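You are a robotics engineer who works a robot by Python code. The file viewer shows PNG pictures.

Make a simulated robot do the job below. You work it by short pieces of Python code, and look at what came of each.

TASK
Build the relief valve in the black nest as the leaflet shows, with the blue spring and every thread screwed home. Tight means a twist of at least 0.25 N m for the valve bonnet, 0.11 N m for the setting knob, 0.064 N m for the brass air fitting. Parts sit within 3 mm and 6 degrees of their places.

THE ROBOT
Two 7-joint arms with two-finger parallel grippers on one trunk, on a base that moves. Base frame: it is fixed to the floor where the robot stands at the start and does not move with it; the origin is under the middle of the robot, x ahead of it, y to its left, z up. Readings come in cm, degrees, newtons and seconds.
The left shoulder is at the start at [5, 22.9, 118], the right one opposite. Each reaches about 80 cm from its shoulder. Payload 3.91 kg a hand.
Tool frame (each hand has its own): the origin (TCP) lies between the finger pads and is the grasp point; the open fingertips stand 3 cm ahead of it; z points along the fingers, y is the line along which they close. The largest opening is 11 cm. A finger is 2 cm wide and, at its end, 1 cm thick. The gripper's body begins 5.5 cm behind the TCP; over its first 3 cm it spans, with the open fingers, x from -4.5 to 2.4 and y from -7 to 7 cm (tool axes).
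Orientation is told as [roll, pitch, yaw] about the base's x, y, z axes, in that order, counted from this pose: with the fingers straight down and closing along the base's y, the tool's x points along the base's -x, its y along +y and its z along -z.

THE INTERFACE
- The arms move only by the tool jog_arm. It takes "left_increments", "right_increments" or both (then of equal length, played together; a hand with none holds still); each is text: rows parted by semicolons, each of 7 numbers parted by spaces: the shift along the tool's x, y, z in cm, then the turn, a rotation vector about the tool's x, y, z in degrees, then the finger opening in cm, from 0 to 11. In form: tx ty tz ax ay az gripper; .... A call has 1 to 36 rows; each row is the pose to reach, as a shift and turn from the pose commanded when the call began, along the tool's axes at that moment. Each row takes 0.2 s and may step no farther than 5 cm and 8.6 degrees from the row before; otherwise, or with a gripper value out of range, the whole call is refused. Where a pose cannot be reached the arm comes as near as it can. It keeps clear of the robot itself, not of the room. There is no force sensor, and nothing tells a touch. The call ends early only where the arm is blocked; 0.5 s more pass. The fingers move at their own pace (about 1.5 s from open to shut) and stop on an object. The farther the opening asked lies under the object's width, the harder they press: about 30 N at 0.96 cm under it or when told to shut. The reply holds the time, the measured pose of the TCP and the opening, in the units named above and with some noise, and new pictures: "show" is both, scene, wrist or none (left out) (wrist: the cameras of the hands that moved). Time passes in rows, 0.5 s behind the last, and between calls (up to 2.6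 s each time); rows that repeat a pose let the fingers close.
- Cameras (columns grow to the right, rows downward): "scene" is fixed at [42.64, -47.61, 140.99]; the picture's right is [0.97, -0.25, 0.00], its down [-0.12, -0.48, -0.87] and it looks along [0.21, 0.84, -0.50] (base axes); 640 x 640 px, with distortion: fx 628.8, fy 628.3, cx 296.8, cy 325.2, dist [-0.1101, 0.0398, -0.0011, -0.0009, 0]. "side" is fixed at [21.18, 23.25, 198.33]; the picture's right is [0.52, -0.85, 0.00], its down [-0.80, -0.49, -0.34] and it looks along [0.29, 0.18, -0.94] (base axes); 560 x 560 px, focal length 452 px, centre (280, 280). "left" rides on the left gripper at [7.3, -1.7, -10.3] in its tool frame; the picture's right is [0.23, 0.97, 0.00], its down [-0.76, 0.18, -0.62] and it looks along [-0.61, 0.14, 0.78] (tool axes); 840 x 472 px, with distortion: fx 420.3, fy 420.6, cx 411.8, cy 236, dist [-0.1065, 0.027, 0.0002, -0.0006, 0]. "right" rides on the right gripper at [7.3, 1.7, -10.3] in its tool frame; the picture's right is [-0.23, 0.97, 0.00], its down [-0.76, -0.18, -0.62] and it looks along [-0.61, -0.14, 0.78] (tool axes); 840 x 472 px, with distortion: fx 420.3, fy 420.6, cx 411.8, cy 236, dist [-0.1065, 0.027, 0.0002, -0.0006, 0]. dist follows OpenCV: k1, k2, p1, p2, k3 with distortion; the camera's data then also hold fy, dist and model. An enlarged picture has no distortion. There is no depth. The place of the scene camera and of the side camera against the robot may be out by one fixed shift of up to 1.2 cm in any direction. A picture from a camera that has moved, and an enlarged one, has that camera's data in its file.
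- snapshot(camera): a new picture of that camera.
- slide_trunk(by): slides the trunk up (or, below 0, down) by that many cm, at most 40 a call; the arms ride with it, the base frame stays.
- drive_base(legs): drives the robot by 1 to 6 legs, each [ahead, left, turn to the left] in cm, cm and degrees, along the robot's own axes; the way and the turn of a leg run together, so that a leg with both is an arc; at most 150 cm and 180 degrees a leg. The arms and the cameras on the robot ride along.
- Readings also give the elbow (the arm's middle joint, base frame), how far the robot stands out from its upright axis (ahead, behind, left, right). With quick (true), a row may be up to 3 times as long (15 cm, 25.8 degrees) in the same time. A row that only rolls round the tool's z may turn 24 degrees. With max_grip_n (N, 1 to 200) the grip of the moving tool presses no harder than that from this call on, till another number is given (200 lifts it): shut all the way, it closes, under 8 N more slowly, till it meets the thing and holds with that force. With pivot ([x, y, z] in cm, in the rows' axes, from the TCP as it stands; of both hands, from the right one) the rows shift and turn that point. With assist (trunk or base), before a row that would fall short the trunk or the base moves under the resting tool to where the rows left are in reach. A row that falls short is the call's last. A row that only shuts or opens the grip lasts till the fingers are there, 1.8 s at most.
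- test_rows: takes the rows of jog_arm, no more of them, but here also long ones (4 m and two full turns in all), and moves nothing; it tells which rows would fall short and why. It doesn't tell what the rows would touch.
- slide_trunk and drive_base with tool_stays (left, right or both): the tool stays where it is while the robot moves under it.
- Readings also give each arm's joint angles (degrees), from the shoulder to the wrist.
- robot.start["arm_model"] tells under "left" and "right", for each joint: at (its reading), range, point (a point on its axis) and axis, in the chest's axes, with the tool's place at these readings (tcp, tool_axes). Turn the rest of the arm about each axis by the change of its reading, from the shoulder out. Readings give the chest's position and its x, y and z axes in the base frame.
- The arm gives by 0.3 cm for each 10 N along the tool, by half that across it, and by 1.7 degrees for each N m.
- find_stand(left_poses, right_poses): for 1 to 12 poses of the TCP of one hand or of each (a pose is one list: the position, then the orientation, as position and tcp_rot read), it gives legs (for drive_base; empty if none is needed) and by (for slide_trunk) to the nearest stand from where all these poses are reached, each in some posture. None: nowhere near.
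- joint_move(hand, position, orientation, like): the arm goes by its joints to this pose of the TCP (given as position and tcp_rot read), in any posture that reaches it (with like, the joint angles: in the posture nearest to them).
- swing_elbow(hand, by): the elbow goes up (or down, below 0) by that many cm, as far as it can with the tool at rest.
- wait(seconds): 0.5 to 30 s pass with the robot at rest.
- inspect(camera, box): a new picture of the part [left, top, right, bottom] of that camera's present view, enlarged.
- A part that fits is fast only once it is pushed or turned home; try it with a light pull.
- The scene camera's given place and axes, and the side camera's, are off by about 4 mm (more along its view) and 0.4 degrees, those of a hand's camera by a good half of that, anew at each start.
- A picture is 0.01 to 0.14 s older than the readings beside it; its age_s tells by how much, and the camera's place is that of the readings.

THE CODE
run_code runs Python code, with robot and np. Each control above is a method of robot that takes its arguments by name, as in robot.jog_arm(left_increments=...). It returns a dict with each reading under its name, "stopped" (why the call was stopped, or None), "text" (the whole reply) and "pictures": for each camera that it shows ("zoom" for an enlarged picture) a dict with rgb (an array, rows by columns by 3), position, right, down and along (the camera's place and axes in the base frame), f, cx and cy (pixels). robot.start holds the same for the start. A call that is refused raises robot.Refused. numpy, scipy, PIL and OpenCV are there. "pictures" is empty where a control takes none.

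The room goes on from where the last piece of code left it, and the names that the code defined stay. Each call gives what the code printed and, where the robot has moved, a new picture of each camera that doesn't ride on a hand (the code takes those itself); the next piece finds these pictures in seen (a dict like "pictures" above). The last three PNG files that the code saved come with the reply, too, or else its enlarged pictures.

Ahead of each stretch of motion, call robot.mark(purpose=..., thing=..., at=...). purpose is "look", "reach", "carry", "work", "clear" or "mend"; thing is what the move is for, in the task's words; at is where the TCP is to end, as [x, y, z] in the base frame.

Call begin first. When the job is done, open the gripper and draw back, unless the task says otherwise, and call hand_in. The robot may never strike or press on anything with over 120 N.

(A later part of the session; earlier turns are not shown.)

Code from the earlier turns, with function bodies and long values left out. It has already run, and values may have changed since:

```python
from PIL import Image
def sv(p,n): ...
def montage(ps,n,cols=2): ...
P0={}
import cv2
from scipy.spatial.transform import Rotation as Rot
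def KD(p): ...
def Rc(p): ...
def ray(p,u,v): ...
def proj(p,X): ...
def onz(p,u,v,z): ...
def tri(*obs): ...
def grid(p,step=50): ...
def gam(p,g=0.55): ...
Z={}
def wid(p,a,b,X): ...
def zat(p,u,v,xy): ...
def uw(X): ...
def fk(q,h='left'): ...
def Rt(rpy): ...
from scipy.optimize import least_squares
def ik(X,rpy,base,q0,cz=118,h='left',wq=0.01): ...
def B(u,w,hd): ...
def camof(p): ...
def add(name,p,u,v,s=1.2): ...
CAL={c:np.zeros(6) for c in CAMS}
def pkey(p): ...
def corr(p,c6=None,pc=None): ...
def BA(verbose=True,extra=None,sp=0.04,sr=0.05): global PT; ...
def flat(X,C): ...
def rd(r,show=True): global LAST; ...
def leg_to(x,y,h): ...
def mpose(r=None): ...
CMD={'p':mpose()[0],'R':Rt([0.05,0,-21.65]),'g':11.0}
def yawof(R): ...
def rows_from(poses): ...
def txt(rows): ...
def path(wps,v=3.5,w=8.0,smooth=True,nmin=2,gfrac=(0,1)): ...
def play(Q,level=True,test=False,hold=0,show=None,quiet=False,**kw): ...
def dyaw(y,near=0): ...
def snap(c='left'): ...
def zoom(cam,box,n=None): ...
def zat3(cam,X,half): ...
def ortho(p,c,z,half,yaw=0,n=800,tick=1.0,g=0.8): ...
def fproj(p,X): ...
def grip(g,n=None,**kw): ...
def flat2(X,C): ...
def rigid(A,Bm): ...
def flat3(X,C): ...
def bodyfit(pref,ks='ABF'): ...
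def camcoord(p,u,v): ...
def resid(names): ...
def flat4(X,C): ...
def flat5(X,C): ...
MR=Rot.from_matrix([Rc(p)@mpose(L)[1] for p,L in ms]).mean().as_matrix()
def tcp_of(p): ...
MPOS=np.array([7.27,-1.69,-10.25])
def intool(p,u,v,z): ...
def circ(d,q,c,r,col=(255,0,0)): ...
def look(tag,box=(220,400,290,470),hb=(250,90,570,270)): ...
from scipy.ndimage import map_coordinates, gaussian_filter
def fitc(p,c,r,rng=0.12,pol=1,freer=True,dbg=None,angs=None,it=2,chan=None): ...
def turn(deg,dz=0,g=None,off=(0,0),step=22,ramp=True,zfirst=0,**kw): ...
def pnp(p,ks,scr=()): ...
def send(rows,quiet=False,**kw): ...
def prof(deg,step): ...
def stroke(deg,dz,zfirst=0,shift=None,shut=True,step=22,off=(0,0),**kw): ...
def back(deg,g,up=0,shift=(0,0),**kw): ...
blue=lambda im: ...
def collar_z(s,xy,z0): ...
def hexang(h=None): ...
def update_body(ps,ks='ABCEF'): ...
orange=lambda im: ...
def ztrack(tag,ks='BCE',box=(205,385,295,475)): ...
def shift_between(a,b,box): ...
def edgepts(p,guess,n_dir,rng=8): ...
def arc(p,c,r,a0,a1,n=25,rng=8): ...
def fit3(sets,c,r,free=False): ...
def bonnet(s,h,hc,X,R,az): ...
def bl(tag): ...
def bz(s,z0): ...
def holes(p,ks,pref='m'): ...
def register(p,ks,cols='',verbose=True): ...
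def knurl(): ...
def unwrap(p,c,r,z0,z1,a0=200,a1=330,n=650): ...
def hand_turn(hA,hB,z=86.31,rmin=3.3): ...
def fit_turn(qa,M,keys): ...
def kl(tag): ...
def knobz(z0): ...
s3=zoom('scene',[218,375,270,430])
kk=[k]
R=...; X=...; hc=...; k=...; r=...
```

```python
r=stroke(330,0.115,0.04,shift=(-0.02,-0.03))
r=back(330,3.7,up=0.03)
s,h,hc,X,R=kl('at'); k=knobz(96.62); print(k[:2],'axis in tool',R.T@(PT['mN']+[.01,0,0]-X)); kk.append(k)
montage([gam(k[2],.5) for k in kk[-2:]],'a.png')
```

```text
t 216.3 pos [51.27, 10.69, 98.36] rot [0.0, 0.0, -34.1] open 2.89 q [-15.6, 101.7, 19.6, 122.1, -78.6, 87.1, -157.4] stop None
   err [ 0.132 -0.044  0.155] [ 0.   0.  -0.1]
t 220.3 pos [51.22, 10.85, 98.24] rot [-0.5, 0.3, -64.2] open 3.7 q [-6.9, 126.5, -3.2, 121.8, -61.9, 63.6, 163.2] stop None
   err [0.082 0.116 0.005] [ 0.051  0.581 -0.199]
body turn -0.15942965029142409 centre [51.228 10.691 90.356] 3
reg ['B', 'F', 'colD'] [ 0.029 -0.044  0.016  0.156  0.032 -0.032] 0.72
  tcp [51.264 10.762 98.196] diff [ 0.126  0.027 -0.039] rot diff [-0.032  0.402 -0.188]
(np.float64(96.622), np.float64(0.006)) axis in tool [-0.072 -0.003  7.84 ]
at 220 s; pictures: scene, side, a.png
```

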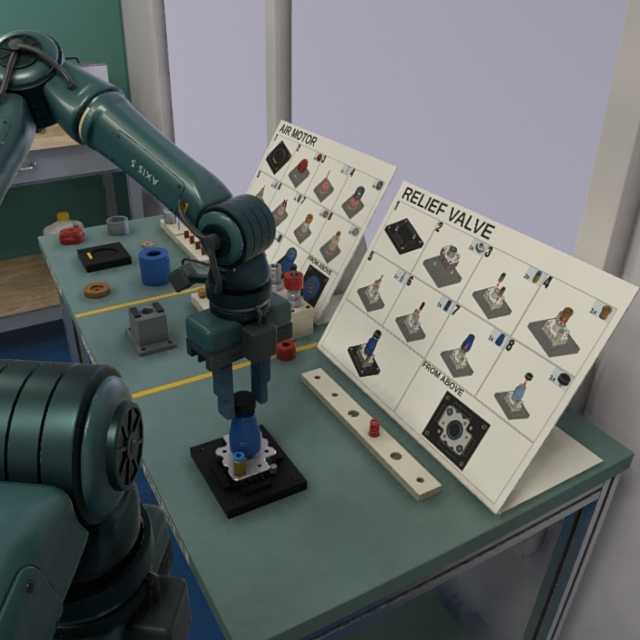

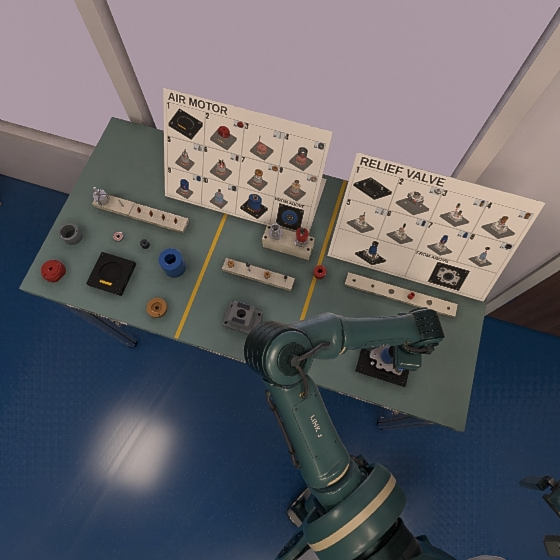

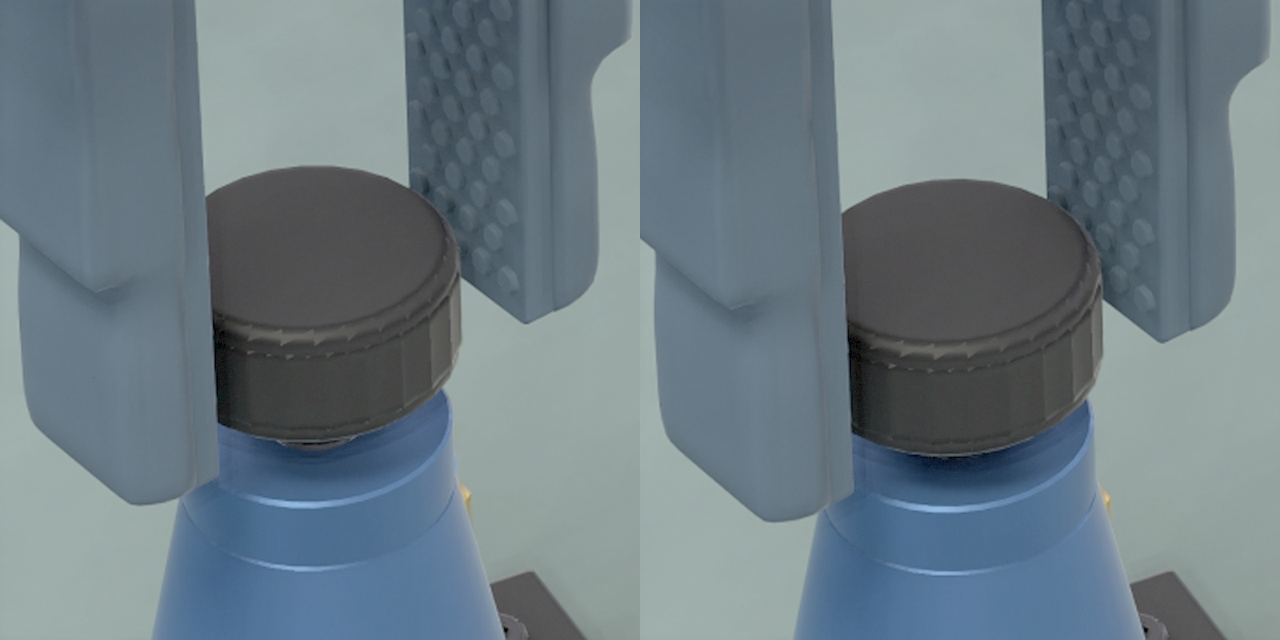

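```python
def facets(hc,zt=1.75):
    c=CAL['left']; q=dict(hc); Rm=Rot.from_rotvec(np.radians(c[3:])).as_matrix()@MR; q['position']=MPOS+MR.T@c[:3]; q['right'],q['down'],q['along']=Rm
    a=np.radians(np.linspace(-65,45,550)); zz=np.linspace(zt+.1,zt+1.2,70); A_,Zz=np.meshgrid(a,zz)
    X=np.c_[-.04+1.52*np.cos(A_).ravel(),-.02+1.52*np.sin(A_).ravel(),Zz.ravel()]; uv=fproj(q,X).reshape(70,550,2).astype(np.float32)
    u=np.sqrt(cv2.remap(hc['rgb'],uv[...,0],uv[...,1],cv2.INTER_CUBIC).astype(float).mean(2)); u=u-gaussian_filter(u,(0,25))
    return np.repeat(np.clip(128+u*220,0,255).astype(np.uint8)[...,None],3,2)
HC=(350,110,480,185)
fs=[facets(zoom('left',HC))]
for i,a in enumerate((100,37)):
    r=stroke(a,0.03 if i==0 else 0,0.02 if i==0 else 0,shut=(i==0),step=19,max_grip_n=15)
    s,h,hc,X,R=kl('au%d'%i); fs.append(facets(zoom('left',HC)))
Image.fromarray(np.vstack(fs)).resize((1100,140*len(fs)),Image.BICUBIC).save('a.png'); Image.fromarray(gam(zoom('scene',[218,375,270,430]),.5)).save('b.png')
```

```text
t 222.9 pos [51.22, 10.85, 98.25] rot [0.0, -0.1, -164.0] open 2.89 q [-6.7, 112.7, 4.8, 122.1, -71.7, 76.3, 69.5] stop None
   err [0.082 0.116 0.065] [-0.028  0.096 -0.   ]
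body turn -0.7195836135840804 centre [51.258 10.723 90.356] 3
reg ['C', 'E', 'F'] [ 0.002 -0.021  0.045  0.045 -0.138  0.224] 0.73
  tcp [51.263 10.703 98.197] diff [ 0.125 -0.032  0.012] rot diff [-0.091  0.054  0.194]
t 223.8 pos [51.21, 10.86, 98.26] rot [-0.3, -0.5, 159.4] open 2.83 q [-8.5, 109.9, 8.3, 121.8, -73.4, 79.6, 33.8] stop None
   err [0.072 0.126 0.075] [0.458 0.361 0.399]
body turn -0.8152806579382049 centre [51.261 10.717 90.356] 3
reg ['C', 'E', 'F', 'colD'] [ 0.021 -0.049 -0.017 -0.068 -0.121  0.004] 0.33
  tcp [51.243 10.703 98.259] diff [ 0.105 -0.031  0.074] rot diff [0.173 0.332 0.36 ]
at 224 s; pictures: scene, side, a.png, b.png
```

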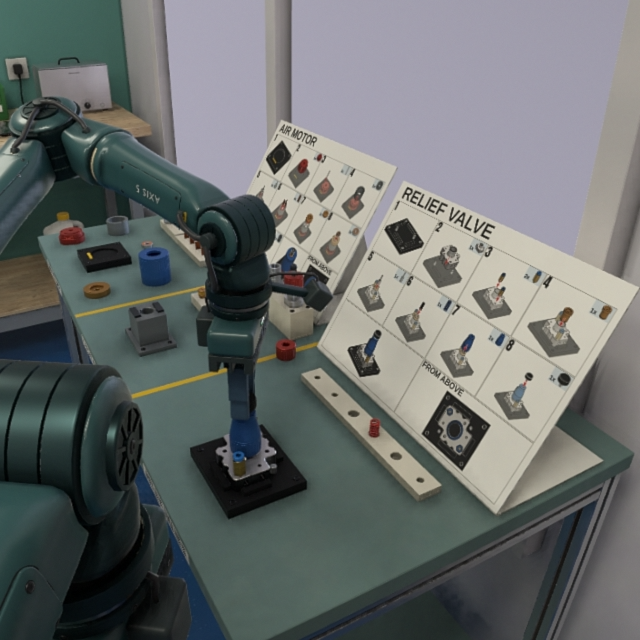

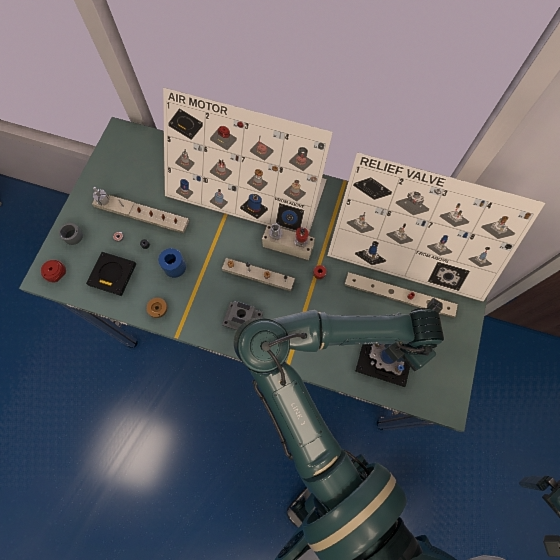

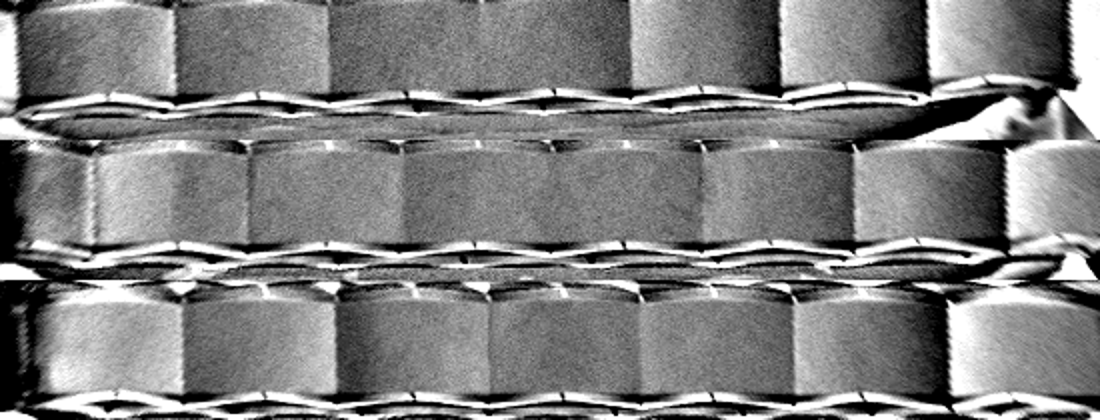

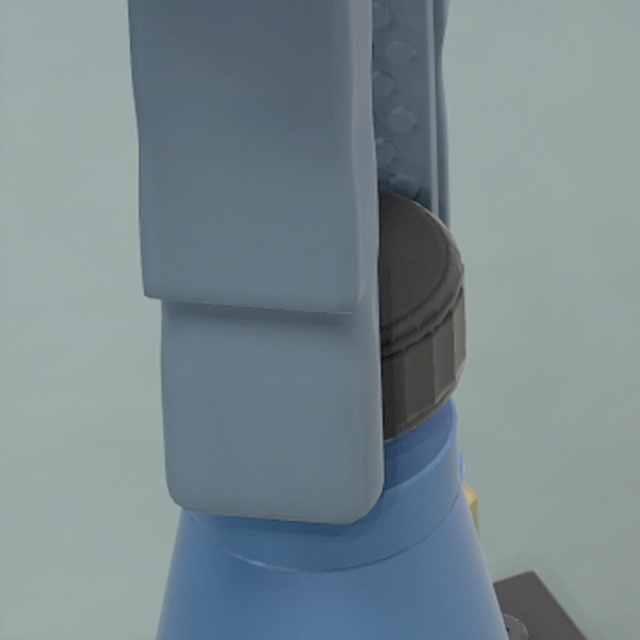

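```python
hA=zoom('left',[200,0,650,255])
r=send([[0,0,0,0,0,0,3.9]])
hB=zoom('left',[200,0,650,255])
qa,M=hand_turn(hA,hB); print(fit_turn(qa,M,[m[0] for m in M if m[3]>.93 and m[0] in('sNR','sFL','NR','FL','FR','sFR','pinFR')]))
montage([gam(hB,.6),gam(zoom('scene',[218,375,270,430]),.5)],'a.png')
```

```text
t 224.4 pos [51.21, 10.86, 98.27] rot [-0.3, -0.5, 158.8] open 3.91 q [-8.5, 109.9, 8.3, 121.8, -73.4, 79.7, 33.4] stop None
   err [0.072 0.126 0.085] [ 0.46   0.358 -0.201]
   sNL (np.int64(304), np.int64(342)) -27.19 -29.36 0.76 16.4
   sNR (np.int64(602), np.int64(235)) 1.07 -1.67 0.96 14.2
   sFL (np.int64(171), np.int64(101)) 0.11 2.04 0.95 9.8
   NR (np.int64(638), np.int64(250)) 1.19 -1.82 0.99 24.4
   FL (np.int64(124), np.int64(78)) 0.17 2.37 0.99 27.9
   pinNL (np.int64(340), np.int64(285)) -6.07 29.23 0.73 28.3
   pinFR (np.int64(470), np.int64(60)) -0.62 -0.58 0.99 73.2
   B (np.int64(389), np.int64(282)) -0.35 -0.1 0.98 12.8
   C (np.int64(504), np.int64(141)) -0.2 -0.91 1.0 51.4
   E (np.int64(412), np.int64(97)) -0.62 -0.09 0.99 52.5
   F (np.int64(304), np.int64(247)) 0.75 0.52 0.81 37.5
   A (np.int64(544), np.int64(273)) 0.68 -1.19 0.99 36.0
   D (np.int64(245), np.int64(200)) 0.11 1.22 0.99 30.5
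(array([ 0.002,  0.008,  0.005, -0.463]), np.float64(0.07369750747906778), np.float64(0.0215433284326068))
at 224 s; pictures: scene, side, a.png
```

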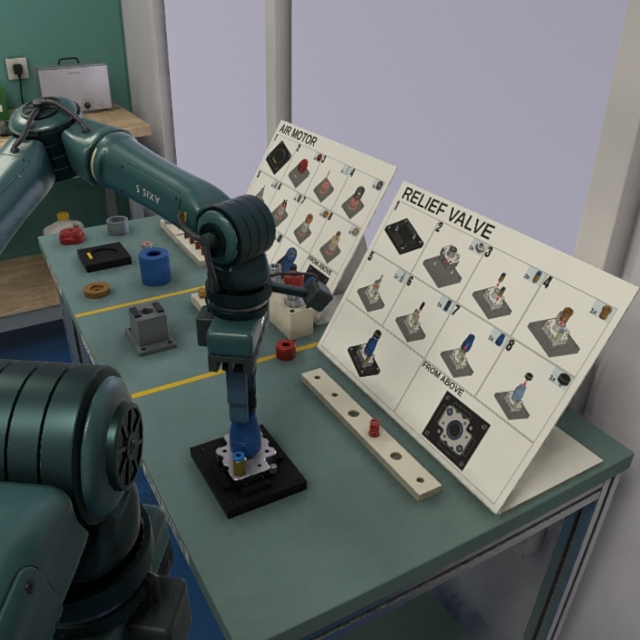

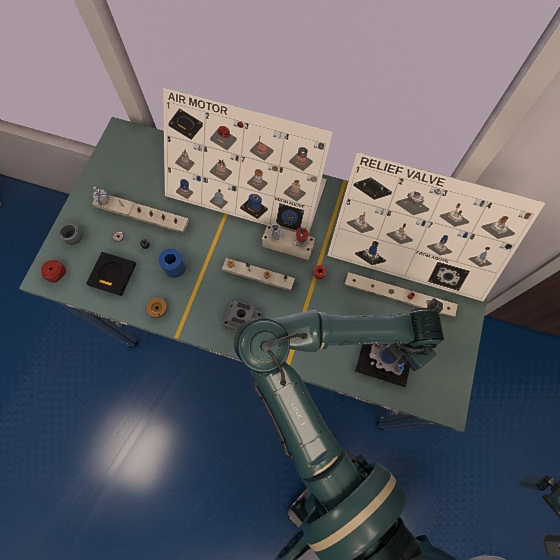

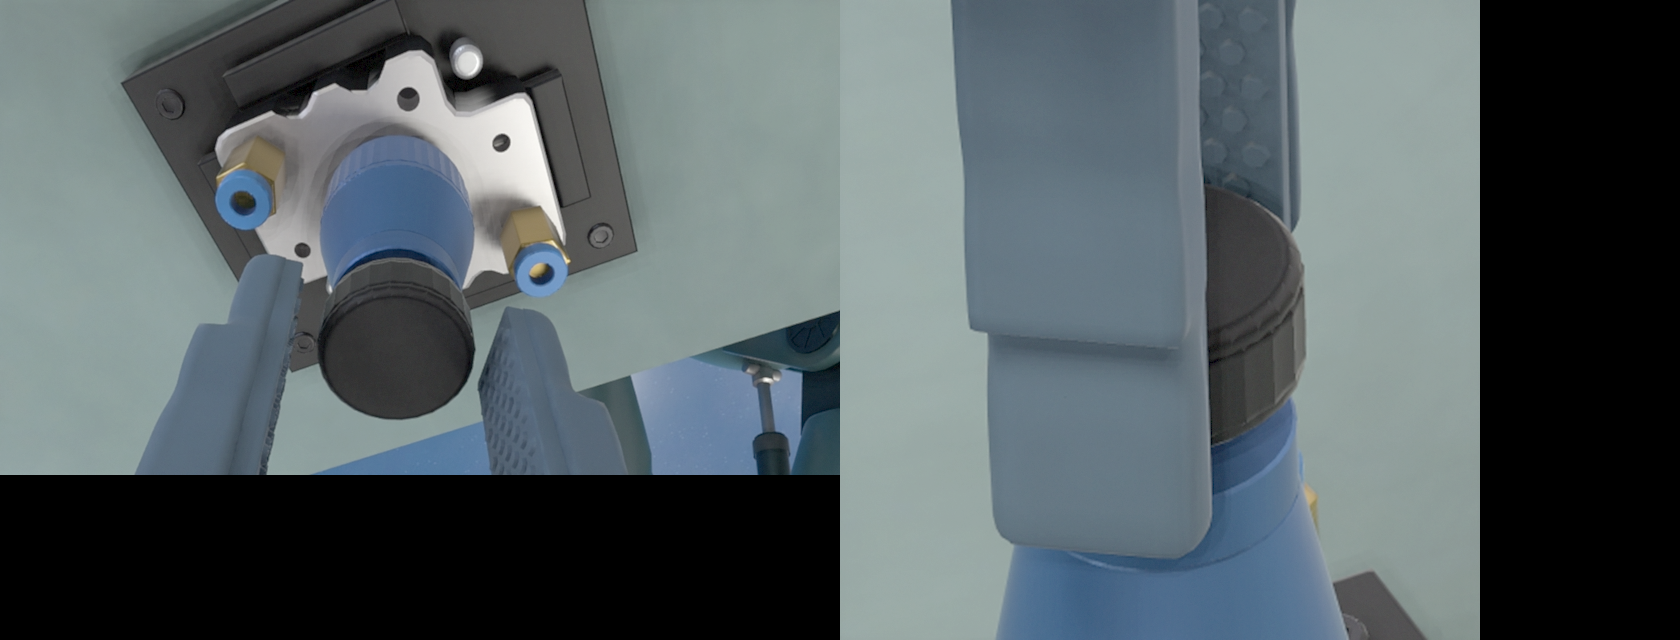

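```python
p0=CMD['p'].copy(); robot.mark(purpose='clear',thing='relief valve',at=[42,22,110])
Q=path([(p0+[0,0,4],0,4.5),(p0+[-2,2.5,8],0,7),([42,22,110],0,10.9)],v=3)
t=play(Q,test=True); print(t); assert t.startswith('every')
r=play(Q)
F1=zoom('scene',[185,385,315,520]); F2=zoom('side',[348,318,424,394]); update_body([F1],'BCE'); print(knobz(96.6)[:2])
print('collars',collar_z(F1,PT['mA'][:2],91.13))
montage([gam(F1,.65),gam(F2,.65)],'a.png')
now={c:snap(c) for c in('scene','side')}
montage([P0['side']['rgb'],now['side']['rgb']],'b.png')
montage([zoom('scene',[30,170,350,400]),zoom('side',[10,130,340,360])],'c.png')
```

```text
every row is in reach
t 226.7 pos [42.19, 21.92, 110.08] rot [0.0, -0.3, 158.7] open 10.93 q [54.0, 124.3, -32.6, 123.9, -58.9, 99.6, 12.3] stop None
   err [ 0.19 -0.08  0.08] [ 0.108  0.28  -0.3  ]
body turn -0.8480754772574887 centre [51.254 10.728 90.356] 3
(np.float64(96.586), np.float64(0.006))
collars (array([49.833,  7.197, 91.133]), np.float64(0.2998401503409909), array([267.496, 328.876]), np.float64(0.8111111111111111))
at 227 s; pictures: scene, side, a.png, b.png, c.png
```

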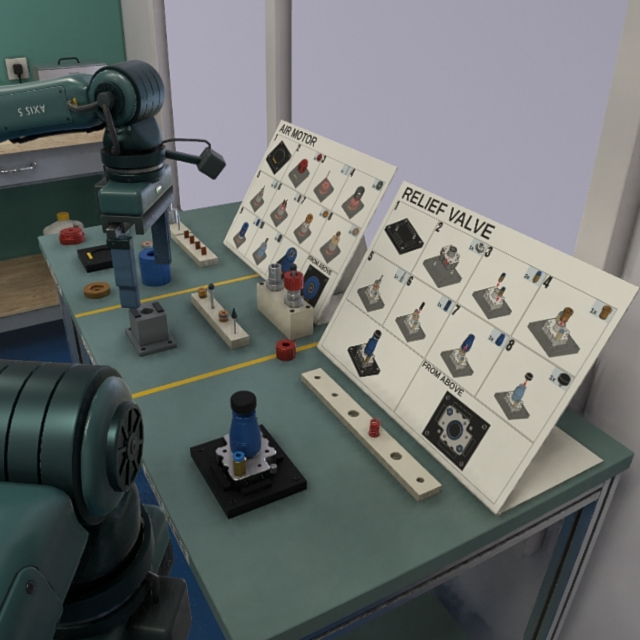

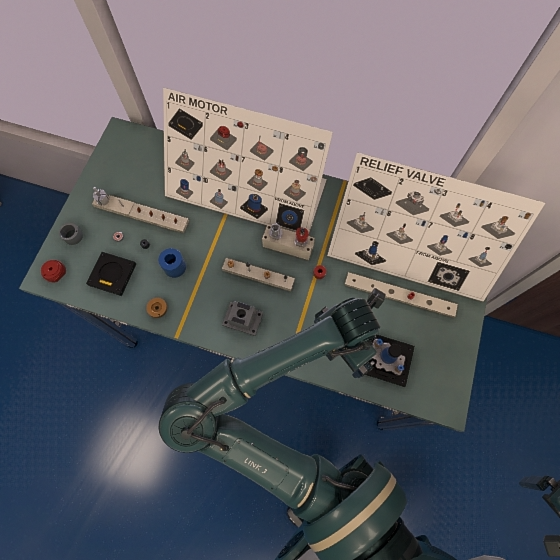

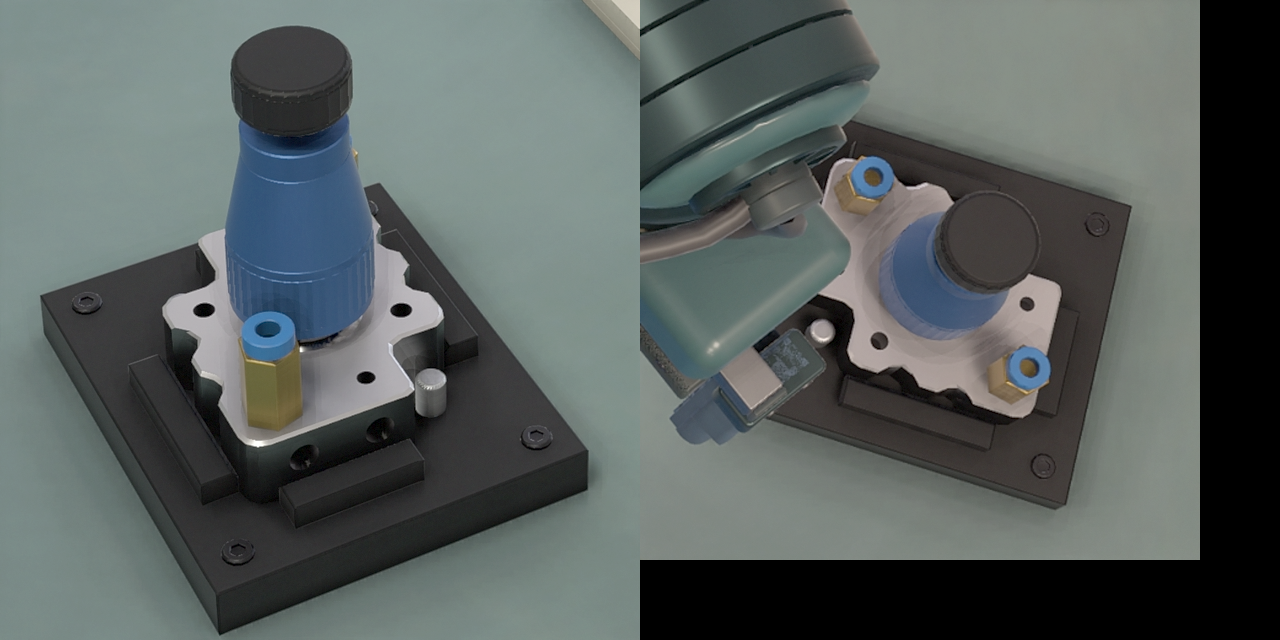

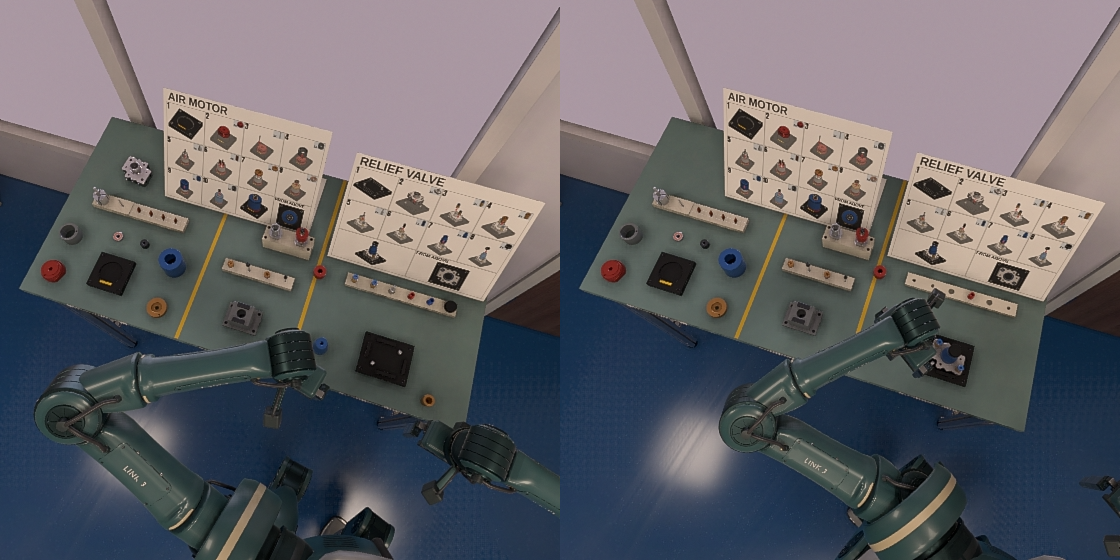

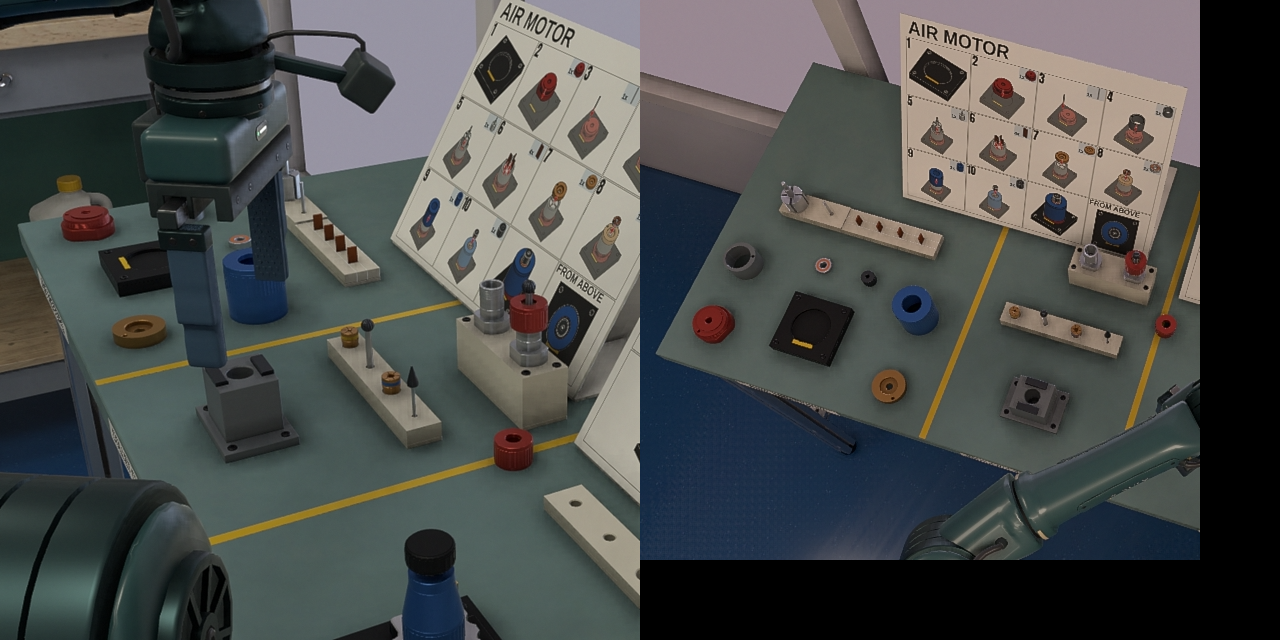

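Request:
hand_in()

```text
Handed in.
```

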